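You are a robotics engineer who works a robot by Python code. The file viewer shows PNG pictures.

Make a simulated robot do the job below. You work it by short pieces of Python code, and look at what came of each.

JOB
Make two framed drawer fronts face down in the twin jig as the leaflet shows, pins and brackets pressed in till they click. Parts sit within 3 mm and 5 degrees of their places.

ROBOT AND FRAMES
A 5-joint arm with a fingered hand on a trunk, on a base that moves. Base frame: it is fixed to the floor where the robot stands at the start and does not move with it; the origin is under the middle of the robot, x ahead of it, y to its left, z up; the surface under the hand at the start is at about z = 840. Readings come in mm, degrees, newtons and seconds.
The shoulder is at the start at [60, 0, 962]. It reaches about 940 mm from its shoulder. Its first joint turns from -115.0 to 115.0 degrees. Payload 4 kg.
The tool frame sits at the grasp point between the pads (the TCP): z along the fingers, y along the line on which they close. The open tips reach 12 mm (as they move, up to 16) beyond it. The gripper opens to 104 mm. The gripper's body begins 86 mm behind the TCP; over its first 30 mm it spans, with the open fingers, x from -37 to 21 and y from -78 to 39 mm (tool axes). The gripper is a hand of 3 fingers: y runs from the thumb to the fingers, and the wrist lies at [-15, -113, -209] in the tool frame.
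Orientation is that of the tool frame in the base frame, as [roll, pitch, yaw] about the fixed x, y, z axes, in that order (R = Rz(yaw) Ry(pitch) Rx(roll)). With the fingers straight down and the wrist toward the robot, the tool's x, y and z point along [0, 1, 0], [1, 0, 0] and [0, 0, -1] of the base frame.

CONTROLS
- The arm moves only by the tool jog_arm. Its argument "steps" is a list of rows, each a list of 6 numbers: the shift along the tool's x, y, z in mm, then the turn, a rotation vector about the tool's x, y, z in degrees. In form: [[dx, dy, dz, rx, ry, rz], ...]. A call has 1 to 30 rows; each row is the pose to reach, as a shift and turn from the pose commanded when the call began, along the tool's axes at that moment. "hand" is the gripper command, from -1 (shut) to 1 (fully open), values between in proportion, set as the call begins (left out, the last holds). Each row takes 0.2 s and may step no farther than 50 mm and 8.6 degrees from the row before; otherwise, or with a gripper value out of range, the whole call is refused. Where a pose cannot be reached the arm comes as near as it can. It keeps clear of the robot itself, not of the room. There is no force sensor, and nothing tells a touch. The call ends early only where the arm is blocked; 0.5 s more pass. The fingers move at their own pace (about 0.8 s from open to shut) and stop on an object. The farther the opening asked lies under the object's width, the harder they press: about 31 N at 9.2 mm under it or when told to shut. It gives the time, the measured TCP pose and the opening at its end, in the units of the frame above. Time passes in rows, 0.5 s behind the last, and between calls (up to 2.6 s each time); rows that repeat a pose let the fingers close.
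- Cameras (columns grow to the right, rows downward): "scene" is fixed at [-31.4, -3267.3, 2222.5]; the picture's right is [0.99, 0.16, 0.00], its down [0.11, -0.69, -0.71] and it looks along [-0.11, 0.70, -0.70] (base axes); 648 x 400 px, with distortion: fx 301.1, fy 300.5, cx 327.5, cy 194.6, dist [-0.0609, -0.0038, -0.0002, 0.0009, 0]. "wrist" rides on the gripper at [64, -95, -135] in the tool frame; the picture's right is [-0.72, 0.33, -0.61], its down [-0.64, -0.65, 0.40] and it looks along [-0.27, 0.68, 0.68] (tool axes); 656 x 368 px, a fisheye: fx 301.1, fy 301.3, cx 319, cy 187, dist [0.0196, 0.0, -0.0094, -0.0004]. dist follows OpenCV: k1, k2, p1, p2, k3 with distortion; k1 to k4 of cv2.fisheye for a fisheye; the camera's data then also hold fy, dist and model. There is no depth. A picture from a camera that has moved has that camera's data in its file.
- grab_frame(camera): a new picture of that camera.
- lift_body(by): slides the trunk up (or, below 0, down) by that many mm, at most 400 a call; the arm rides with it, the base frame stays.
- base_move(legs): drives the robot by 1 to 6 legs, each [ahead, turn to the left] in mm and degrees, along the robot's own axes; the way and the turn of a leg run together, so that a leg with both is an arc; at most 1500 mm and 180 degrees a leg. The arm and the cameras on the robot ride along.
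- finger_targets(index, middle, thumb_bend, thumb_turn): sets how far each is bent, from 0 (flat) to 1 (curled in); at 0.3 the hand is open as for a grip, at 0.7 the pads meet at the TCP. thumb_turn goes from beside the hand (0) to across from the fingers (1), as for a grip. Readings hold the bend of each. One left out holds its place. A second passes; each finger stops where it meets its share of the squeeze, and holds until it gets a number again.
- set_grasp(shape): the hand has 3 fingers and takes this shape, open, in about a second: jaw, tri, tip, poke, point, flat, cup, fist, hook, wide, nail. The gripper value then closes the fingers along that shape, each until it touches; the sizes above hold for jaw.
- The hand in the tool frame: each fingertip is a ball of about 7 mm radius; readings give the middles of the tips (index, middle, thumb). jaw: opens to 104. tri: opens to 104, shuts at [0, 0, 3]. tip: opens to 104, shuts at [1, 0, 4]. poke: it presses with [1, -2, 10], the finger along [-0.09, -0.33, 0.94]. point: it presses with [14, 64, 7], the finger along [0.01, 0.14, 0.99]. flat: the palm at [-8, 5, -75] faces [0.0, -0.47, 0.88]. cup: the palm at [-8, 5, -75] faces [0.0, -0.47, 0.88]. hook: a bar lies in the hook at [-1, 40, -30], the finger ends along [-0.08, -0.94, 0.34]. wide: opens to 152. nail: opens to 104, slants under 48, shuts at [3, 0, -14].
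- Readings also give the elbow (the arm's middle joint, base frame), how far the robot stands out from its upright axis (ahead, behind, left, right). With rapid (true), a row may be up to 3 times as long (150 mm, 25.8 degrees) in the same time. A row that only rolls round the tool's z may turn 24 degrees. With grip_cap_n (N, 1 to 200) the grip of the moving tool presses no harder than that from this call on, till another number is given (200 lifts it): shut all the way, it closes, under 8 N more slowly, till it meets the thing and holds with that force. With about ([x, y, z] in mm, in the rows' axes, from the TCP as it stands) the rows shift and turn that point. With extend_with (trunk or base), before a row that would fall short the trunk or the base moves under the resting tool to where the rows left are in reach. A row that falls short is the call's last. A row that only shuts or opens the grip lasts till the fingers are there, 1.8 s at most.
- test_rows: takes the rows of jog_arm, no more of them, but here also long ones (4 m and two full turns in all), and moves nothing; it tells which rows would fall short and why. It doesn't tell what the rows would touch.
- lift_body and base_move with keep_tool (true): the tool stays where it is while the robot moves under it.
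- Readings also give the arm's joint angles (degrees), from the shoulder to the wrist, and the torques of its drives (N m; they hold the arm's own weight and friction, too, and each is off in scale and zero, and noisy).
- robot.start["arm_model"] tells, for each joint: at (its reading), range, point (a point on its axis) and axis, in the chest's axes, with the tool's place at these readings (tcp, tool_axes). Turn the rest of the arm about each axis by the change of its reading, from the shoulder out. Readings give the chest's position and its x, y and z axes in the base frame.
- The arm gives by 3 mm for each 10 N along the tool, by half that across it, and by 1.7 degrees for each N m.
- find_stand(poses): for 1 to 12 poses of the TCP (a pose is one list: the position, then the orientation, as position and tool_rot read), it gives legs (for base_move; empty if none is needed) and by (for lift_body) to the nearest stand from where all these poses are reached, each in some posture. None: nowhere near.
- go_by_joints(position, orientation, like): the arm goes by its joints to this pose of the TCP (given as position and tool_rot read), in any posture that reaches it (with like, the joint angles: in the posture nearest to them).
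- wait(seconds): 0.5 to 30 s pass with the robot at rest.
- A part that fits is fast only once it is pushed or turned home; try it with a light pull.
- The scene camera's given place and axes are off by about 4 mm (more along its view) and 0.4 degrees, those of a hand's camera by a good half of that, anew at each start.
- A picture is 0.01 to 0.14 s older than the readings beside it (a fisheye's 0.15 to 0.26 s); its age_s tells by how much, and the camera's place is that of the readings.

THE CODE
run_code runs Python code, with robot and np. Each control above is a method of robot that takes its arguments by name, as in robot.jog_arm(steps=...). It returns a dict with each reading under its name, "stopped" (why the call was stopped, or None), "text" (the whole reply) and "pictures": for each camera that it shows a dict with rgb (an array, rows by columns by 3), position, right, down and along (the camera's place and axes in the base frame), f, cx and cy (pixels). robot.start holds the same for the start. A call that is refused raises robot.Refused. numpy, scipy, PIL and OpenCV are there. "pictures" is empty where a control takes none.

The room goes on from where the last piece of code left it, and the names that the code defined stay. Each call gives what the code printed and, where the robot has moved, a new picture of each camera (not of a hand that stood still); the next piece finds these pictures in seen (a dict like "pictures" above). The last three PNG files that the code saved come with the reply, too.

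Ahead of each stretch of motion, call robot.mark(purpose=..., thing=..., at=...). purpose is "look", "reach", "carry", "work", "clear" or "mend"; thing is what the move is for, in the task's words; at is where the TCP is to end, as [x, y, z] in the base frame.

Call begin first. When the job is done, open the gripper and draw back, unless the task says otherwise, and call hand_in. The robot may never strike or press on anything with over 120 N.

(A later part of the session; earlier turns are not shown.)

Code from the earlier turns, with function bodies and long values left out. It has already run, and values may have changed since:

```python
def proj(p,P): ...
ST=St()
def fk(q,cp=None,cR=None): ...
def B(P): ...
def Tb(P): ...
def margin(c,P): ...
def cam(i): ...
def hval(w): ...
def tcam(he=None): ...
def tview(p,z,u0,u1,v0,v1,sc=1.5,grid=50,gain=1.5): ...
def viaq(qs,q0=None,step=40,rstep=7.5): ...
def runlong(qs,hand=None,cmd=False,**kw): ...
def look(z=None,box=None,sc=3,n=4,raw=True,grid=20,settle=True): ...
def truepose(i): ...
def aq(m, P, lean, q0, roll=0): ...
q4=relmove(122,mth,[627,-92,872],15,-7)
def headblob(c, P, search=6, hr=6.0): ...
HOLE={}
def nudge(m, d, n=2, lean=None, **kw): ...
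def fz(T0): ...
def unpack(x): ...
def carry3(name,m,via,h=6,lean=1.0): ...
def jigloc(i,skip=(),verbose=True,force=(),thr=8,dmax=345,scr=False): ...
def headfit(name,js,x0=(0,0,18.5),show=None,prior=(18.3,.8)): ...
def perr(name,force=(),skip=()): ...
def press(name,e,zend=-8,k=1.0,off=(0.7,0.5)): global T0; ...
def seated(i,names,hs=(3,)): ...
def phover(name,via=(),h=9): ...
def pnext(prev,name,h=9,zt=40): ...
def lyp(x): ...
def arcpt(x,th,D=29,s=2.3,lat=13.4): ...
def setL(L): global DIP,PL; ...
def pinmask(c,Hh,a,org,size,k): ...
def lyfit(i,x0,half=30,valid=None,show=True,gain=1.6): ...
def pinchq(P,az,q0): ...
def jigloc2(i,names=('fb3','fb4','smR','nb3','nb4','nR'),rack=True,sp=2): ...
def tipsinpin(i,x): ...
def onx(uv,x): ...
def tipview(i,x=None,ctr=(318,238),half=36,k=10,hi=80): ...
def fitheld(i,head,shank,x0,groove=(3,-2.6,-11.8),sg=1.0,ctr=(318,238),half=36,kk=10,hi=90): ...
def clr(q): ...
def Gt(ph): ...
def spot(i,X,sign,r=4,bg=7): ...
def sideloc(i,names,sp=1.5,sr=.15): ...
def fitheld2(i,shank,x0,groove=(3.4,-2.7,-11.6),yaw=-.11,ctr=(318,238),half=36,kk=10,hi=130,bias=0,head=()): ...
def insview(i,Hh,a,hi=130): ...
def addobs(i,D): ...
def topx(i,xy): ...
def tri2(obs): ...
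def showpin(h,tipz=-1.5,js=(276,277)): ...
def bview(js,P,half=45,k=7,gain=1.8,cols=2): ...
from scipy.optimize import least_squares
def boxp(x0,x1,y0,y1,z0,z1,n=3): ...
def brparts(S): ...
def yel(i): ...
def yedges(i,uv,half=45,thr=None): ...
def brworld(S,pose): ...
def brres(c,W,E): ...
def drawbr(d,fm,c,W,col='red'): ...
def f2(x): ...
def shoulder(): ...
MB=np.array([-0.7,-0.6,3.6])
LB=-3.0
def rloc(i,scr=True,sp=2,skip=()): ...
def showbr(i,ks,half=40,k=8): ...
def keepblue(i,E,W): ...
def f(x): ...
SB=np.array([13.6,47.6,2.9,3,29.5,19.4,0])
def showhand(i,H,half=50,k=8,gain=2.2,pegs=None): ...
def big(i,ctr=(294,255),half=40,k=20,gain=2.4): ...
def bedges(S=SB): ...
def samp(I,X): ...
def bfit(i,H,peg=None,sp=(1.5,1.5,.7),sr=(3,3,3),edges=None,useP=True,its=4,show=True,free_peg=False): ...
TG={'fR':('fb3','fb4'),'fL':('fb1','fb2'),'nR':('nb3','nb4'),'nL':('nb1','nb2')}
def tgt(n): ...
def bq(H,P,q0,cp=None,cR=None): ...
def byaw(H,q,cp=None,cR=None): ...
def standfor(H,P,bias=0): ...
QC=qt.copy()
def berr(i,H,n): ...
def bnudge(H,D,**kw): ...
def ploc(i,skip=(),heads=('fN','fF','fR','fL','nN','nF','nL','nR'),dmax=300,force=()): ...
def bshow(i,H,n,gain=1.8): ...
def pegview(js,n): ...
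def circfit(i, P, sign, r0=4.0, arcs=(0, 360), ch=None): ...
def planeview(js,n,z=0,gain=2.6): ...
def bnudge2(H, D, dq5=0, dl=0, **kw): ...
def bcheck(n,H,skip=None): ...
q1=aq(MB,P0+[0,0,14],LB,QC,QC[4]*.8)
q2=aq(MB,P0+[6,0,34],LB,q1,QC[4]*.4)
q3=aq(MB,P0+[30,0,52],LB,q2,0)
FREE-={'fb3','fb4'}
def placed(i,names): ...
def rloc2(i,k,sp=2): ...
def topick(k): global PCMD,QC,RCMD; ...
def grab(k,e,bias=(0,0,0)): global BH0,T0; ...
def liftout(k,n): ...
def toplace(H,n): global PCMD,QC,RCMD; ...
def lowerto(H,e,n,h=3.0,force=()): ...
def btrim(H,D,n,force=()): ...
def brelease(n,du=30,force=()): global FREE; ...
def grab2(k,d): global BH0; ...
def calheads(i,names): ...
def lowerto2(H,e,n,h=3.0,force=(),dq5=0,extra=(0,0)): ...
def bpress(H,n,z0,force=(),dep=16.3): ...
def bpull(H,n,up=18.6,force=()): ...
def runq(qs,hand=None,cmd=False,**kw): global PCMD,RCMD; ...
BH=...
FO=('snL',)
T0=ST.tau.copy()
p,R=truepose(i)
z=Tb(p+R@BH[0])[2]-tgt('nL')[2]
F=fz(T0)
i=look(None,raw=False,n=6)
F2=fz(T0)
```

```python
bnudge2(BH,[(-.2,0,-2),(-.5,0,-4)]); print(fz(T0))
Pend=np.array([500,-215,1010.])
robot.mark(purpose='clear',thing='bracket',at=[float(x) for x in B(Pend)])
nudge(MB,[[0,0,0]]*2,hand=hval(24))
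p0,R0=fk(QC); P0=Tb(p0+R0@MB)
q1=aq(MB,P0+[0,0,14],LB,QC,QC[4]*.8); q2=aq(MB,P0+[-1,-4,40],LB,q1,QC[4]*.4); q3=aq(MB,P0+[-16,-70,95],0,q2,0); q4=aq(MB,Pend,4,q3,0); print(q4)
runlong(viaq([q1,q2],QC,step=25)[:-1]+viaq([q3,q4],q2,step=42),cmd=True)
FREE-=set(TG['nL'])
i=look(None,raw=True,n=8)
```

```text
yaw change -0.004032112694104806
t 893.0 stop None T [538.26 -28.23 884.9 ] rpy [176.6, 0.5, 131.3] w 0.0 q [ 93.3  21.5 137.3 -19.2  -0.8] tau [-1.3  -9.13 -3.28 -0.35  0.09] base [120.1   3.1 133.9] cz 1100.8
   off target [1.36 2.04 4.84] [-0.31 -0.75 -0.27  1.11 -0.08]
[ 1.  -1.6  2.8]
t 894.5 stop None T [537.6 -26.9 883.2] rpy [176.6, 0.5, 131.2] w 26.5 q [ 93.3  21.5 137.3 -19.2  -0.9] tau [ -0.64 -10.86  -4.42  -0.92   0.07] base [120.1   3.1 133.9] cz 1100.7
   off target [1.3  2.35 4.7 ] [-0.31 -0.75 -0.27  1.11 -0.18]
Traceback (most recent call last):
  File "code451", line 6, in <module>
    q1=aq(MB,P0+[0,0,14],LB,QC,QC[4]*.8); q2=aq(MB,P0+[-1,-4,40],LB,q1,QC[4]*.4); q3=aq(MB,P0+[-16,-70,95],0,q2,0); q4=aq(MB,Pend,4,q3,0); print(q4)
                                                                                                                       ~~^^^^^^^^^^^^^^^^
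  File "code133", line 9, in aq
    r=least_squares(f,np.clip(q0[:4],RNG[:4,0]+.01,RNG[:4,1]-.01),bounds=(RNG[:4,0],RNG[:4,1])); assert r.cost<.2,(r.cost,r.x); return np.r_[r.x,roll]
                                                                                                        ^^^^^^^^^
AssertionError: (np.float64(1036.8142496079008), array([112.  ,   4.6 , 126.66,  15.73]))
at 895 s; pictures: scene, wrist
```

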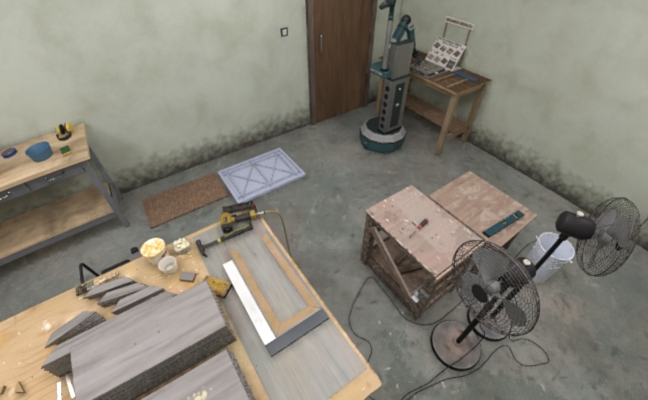

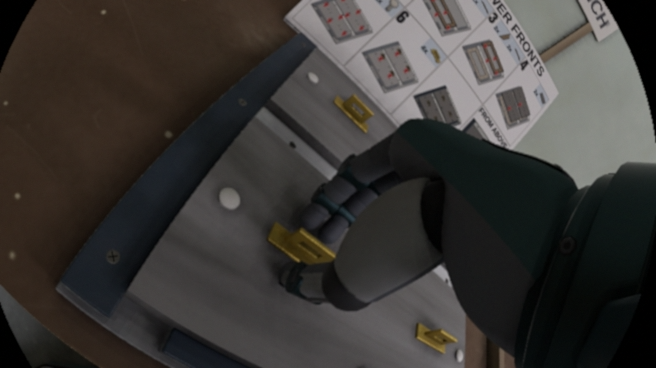

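```python
tc=tcam(); c0=cam(328)
def vcam(q):
    p,R=fk(q); c=dict(c0); c['position']=p+R@tc['position']
    for k in ('right','down','along'): c[k]=R@np.array(tc[k])
    return c
PT=np.array([HOLE[a+b]+[0,0,2] for a in 'nf' for b in 'LRFN']+[tgt(n)+[0,0,8] for n in TG])
res=[]
for u in (480,520,560,600):
  for v in (-60,-110,-160,-190):
    for z in (960,1000,1050,1100):
      for ln in (-3,10,20,30):
        try: q=aq(MB,np.array([u,v,z],float),ln,QC,0)
        except AssertionError: continue
        if q[0]>109: continue
        mg=margin(vcam(q),B(PT)); res.append(((mg>6).sum(),round(float(np.sort(mg)[0]),1),u,v,z,ln,q.round(0)))
res.sort(key=lambda r:(-r[0],-r[1])); 
for r in res[:12]: print(r)
```

```text
at 895 s; pictures: none, as the robot has not moved
```

```python
print(len(res),QC,MB)
try: print(aq(MB,np.array([560,-110,1000.]),-3,QC,0))
except AssertionError as ex: print('fail',ex)
print(res[:5])
```

```text
0 [ 93.61  22.25 137.57 -20.31  -0.72] [-0.7 -0.6  3.6]
fail (np.float64(83886.61513899651), array([112.  ,   0.98,   2.  , 112.28]))
[]
at 895 s; pictures: none, as the robot has not moved
```

```python
PARTS=PT.copy(); PT=np.array(robot.start['arm_model']['point'])[[0,1,3,5,6]]
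print('model - reading',Tb(fk(ST.q)[0]-ST.p))
res=[]
for u_ in (480,520,560,600):
  for v_ in (-60,-110,-160,-190):
    for z_ in (960,1000,1050,1100):
      for ln in (-3,10,20,30):
        try: q=aq(MB,np.array([u_,v_,z_],float),ln,QC,0)
        except AssertionError: continue
        if q[0]>109: continue
        mg=margin(vcam(q),B(PARTS)); res.append((int((mg>6).sum()),round(float(np.sort(mg)[0]),1),u_,v_,z_,ln,q.round(0)))
res.sort(key=lambda r:(-r[0],-r[1]))
for r_ in res[:12]: print(r_)
```

```text
model - reading [ 1.45 -0.62  0.15]
(12, 16.8, 560, -160, 1100, 30, array([109.,  20.,  87.,  66.,   0.]))
(12, 14.8, 560, -160, 1100, 20, array([109.,  13.,  97.,  53.,   0.]))
(12, 9.8, 560, -160, 1050, 30, array([109.,  22.,  93.,  59.,   0.]))
(12, 8.8, 560, -160, 1100, -3, array([109.,  -0., 118.,  22.,   0.]))
(11, 3.2, 560, -160, 1050, 20, array([109.,  15., 102.,  46.,   0.]))
(11, 2.8, 480, -110, 1100, 10, array([106.,  -8., 123.,  39.,   0.]))
(11, 2.8, 560, -160, 1100, 10, array([109.,   6., 107.,  40.,   0.]))
(11, 2.2, 600, -160, 1100, 30, array([107.,  26.,  77.,  69.,   0.]))
(11, 1.0, 600, -160, 1100, 10, array([107.,  13.,  99.,  42.,   0.]))
(11, -1.4, 480, -110, 1100, -3, array([106., -16., 133.,  22.,   0.]))
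(11, -4.4, 600, -160, 1100, 20, array([107.,  19.,  89.,  56.,   0.]))
(11, -7.6, 560, -160, 1050, 10, array([109.,   9., 111.,  32.,   0.]))
at 895 s; pictures: none, as the robot has not moved
```

```python
Pend=np.array([555,-158,1095.])
robot.mark(purpose='clear',thing='bracket',at=[float(x) for x in B(Pend)])
p0,R0=fk(QC); P0=Tb(p0+R0@MB)
q1=aq(MB,P0+[0,0,14],LB,QC,QC[4]*.8); q2=aq(MB,P0+[0,-2,42],LB,q1,QC[4]*.4); q3=aq(MB,P0+[6,-50,125],-2,q2,0); q4=aq(MB,Pend,0,q3,0); print(q4)
runlong(viaq([q1,q2],QC,step=25),cmd=True)
runlong(viaq([q3,q4],q2,step=42),hand=1,cmd=True)
i=look(None,raw=True,n=8)
```

```text
[108.7    0.53 117.19  25.27   0.  ]
t 895.6 stop None T [538.84 -29.35 923.6 ] rpy [177.3, 0.4, 130.7] w 26.4 q [ 93.6  14.5 136.7 -10.9  -0.4] tau [ -0.5  -10.    -5.53  -0.78   0.04] base [120.1   3.1 133.9] cz 1100.7
   off target [1.44 2.16 2.72] [-0.3  -0.29 -0.51  1.11 -0.11]
t 897.5 stop None T [ 558.51 -155.39 1103.2 ] rpy [-179.6, 0.3, 115.8] w 98.7 q [108.3   0.7 116.2  26.3  -0.2] tau [-0.41 -7.98 -8.27 -0.81  0.08] base [120.1   3.1 133.9] cz 1100.7
   off target [2.82 2.51 4.27] [-0.4   0.17 -0.99  1.03 -0.2 ]
pic 329
at 898 s; pictures: scene, wrist, a.png
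```

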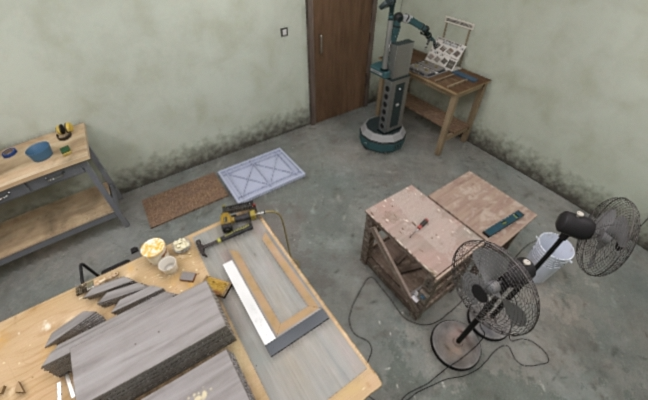

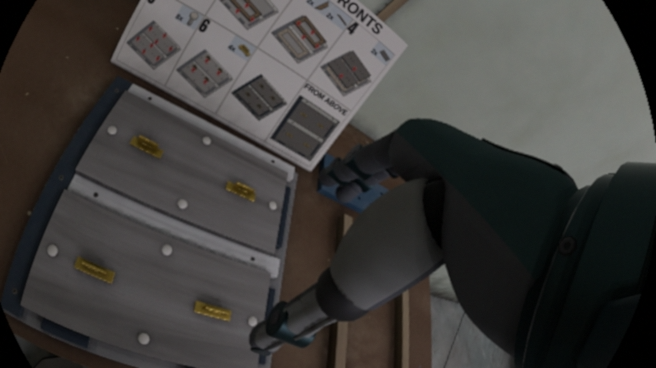

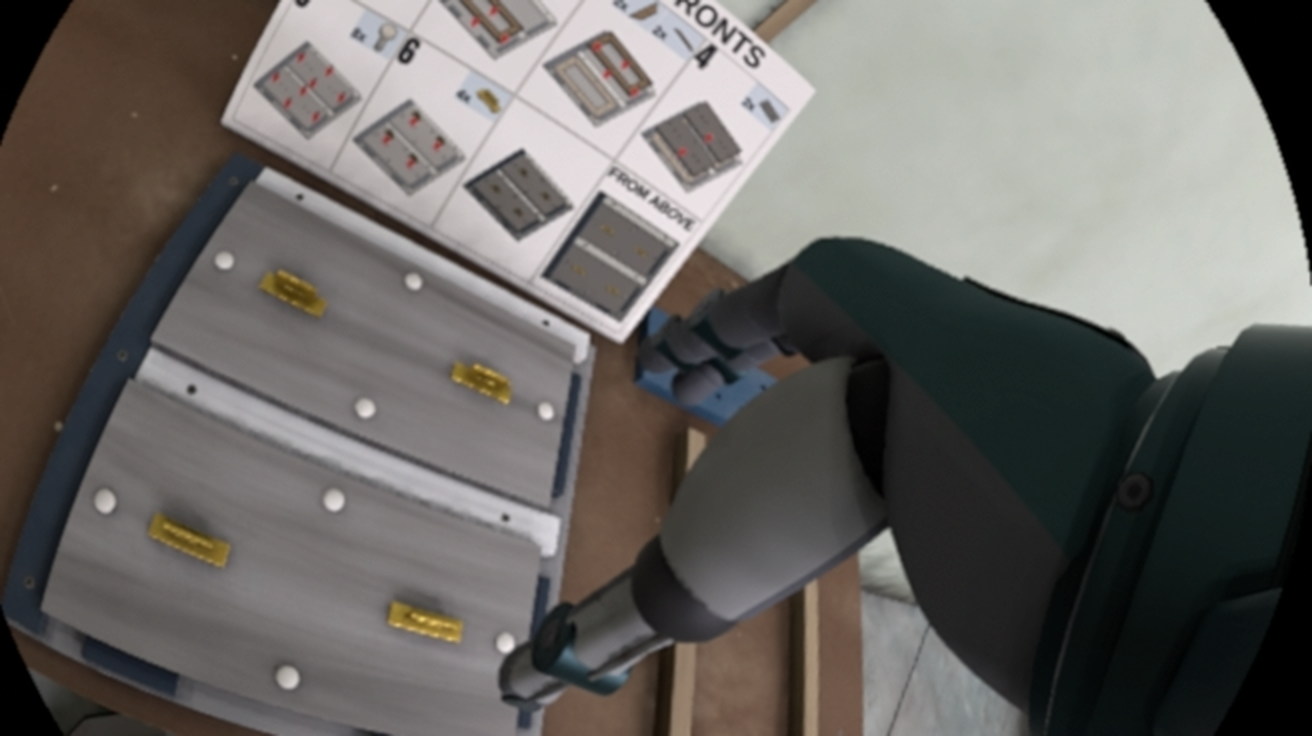

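```python
jigloc(329,dmax=600,force=('snL','sbL'))
c=cam(329)
for n in [a+b for a in 'nf' for b in 'LRFN']:
    obs=[]
    for j in (280,285,294,299,305,311,312,317,322,323,329):
        cj=cam(j); P=HOLE[n]+[0,0,2.2]
        if margin(cj,B(P)[None])[0]<8 and not(j==329): continue
        b=headblob(cj,P,3,6.5)
        if b is not None and b[2]>25: obs.append((cj,b[0]))
    X,rs=tri2(obs); b=headblob(c,HOLE[n]+[0,0,2.2],4,6.5)
    print(n,'all views',(X-HOLE[n]).round(1),len(obs),'max res',max(rs),' last view',(b[1]-HOLE[n][:2]).round(1))
for n in TG:
    E=yedges(329,proj(c,B(tgt(n)+[0,0,5])),half=32,thr=18)
    r=least_squares(lambda x:brres(c,brworld(SB,np.r_[tgt(n)+[x[0],x[1],0],0,0,x[2]]),E),[0,0,0],loss='cauchy',f_scale=.5); print(n,r.x.round(1),np.median(np.abs(r.fun)).round(2))
tview(c,871.3,430,830,-310,100,3,grid=50,gain=1.7).save('a.png')
placed(329,['nL','nR'])
```

```text
loc [-0.83  0.38 -0.72 -0.08  0.01 -0.22] res 0.43 6
loc [-0.86  0.4  -0.74 -0.08  0.   -0.22] res 0.44 6
{'sfL': [0.07, -0.23], 'sfR': [0.27, 0.33], 'smL': [-0.03, 0.14], 'smR': [-0.12, 0.14], 'snL': [14.0, 290.5], 'sbL': [60.7, 176.8]}
nL all views [ 0.1 -0.4  3.1] 5 max res 0.3  last view [ 0.4 -0.2]
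nR all views [-0.8 -0.6  3.1] 2 max res 0.2  last view [-0.8 -1. ]
nF all views [-0.1 -0.   3.2] 5 max res 0.4  last view [ 0.1 -0.2]
nN all views [-0.  -0.3  2.6] 4 max res 0.2  last view [ 0.  -0.3]
fL all views [-0.7  0.1  2.6] 9 max res 0.6  last view [-0.8  0. ]
fR all views [-0.5 -0.3  2.6] 2 max res 0.1  last view [-0.4 -0.3]
fF all views [-0.  -0.1  2.8] 7 max res 0.4  last view [ 0.  -0.4]
fN all views [-0.4 -0.2  2.8] 7 max res 0.4  last view [-0.6 -0.5]
fR [0.1 0.3 0.2] 0.17
fL [ 0.1  0.5 -0.6] 0.11
nR [-0.3  0.2 -0.1] 0.23
nL [-0.   0.2 -0.2] 0.13
at 898 s; pictures: a.png, b.png
```

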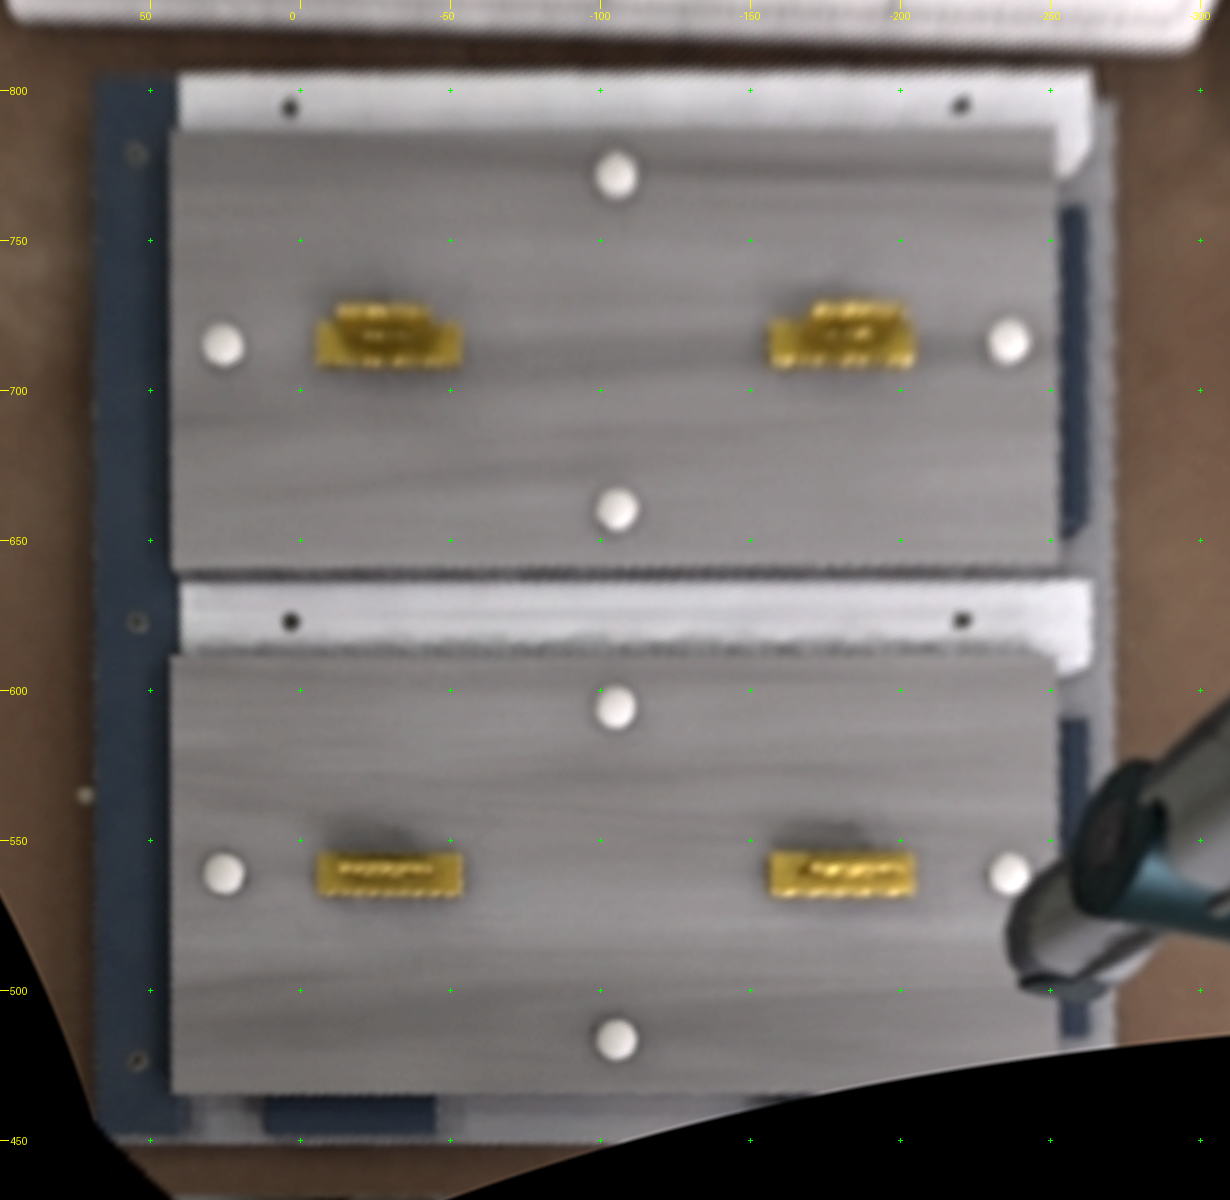

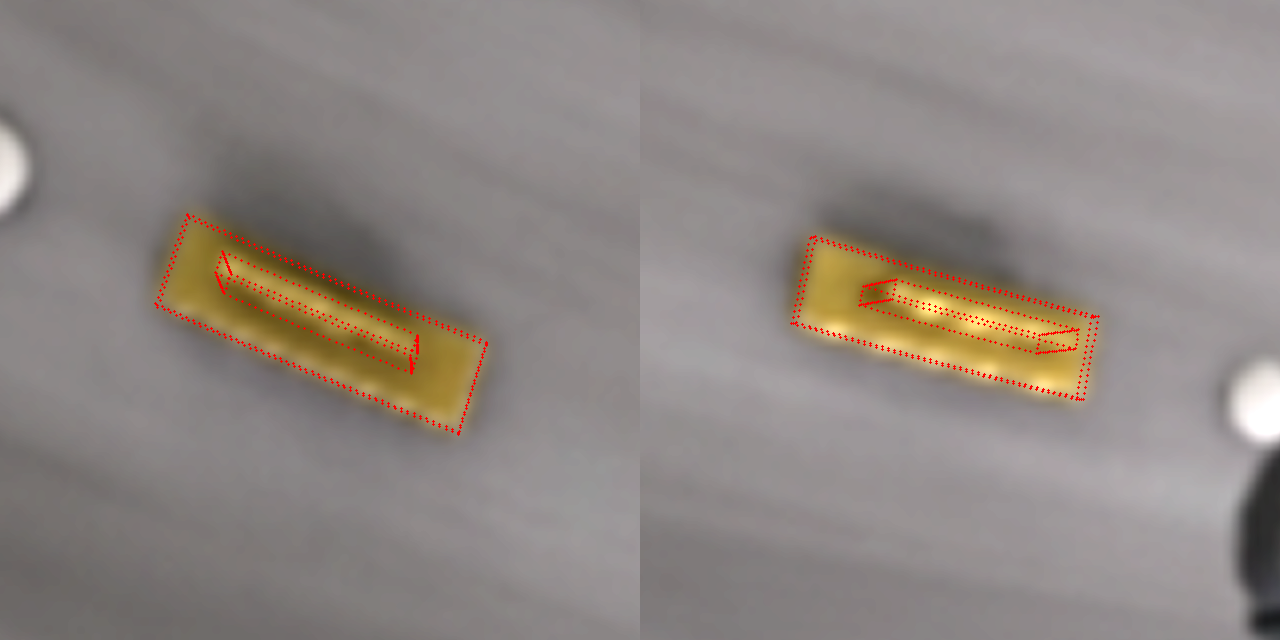

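Request:
hand_in()

```text
Handed in.
```

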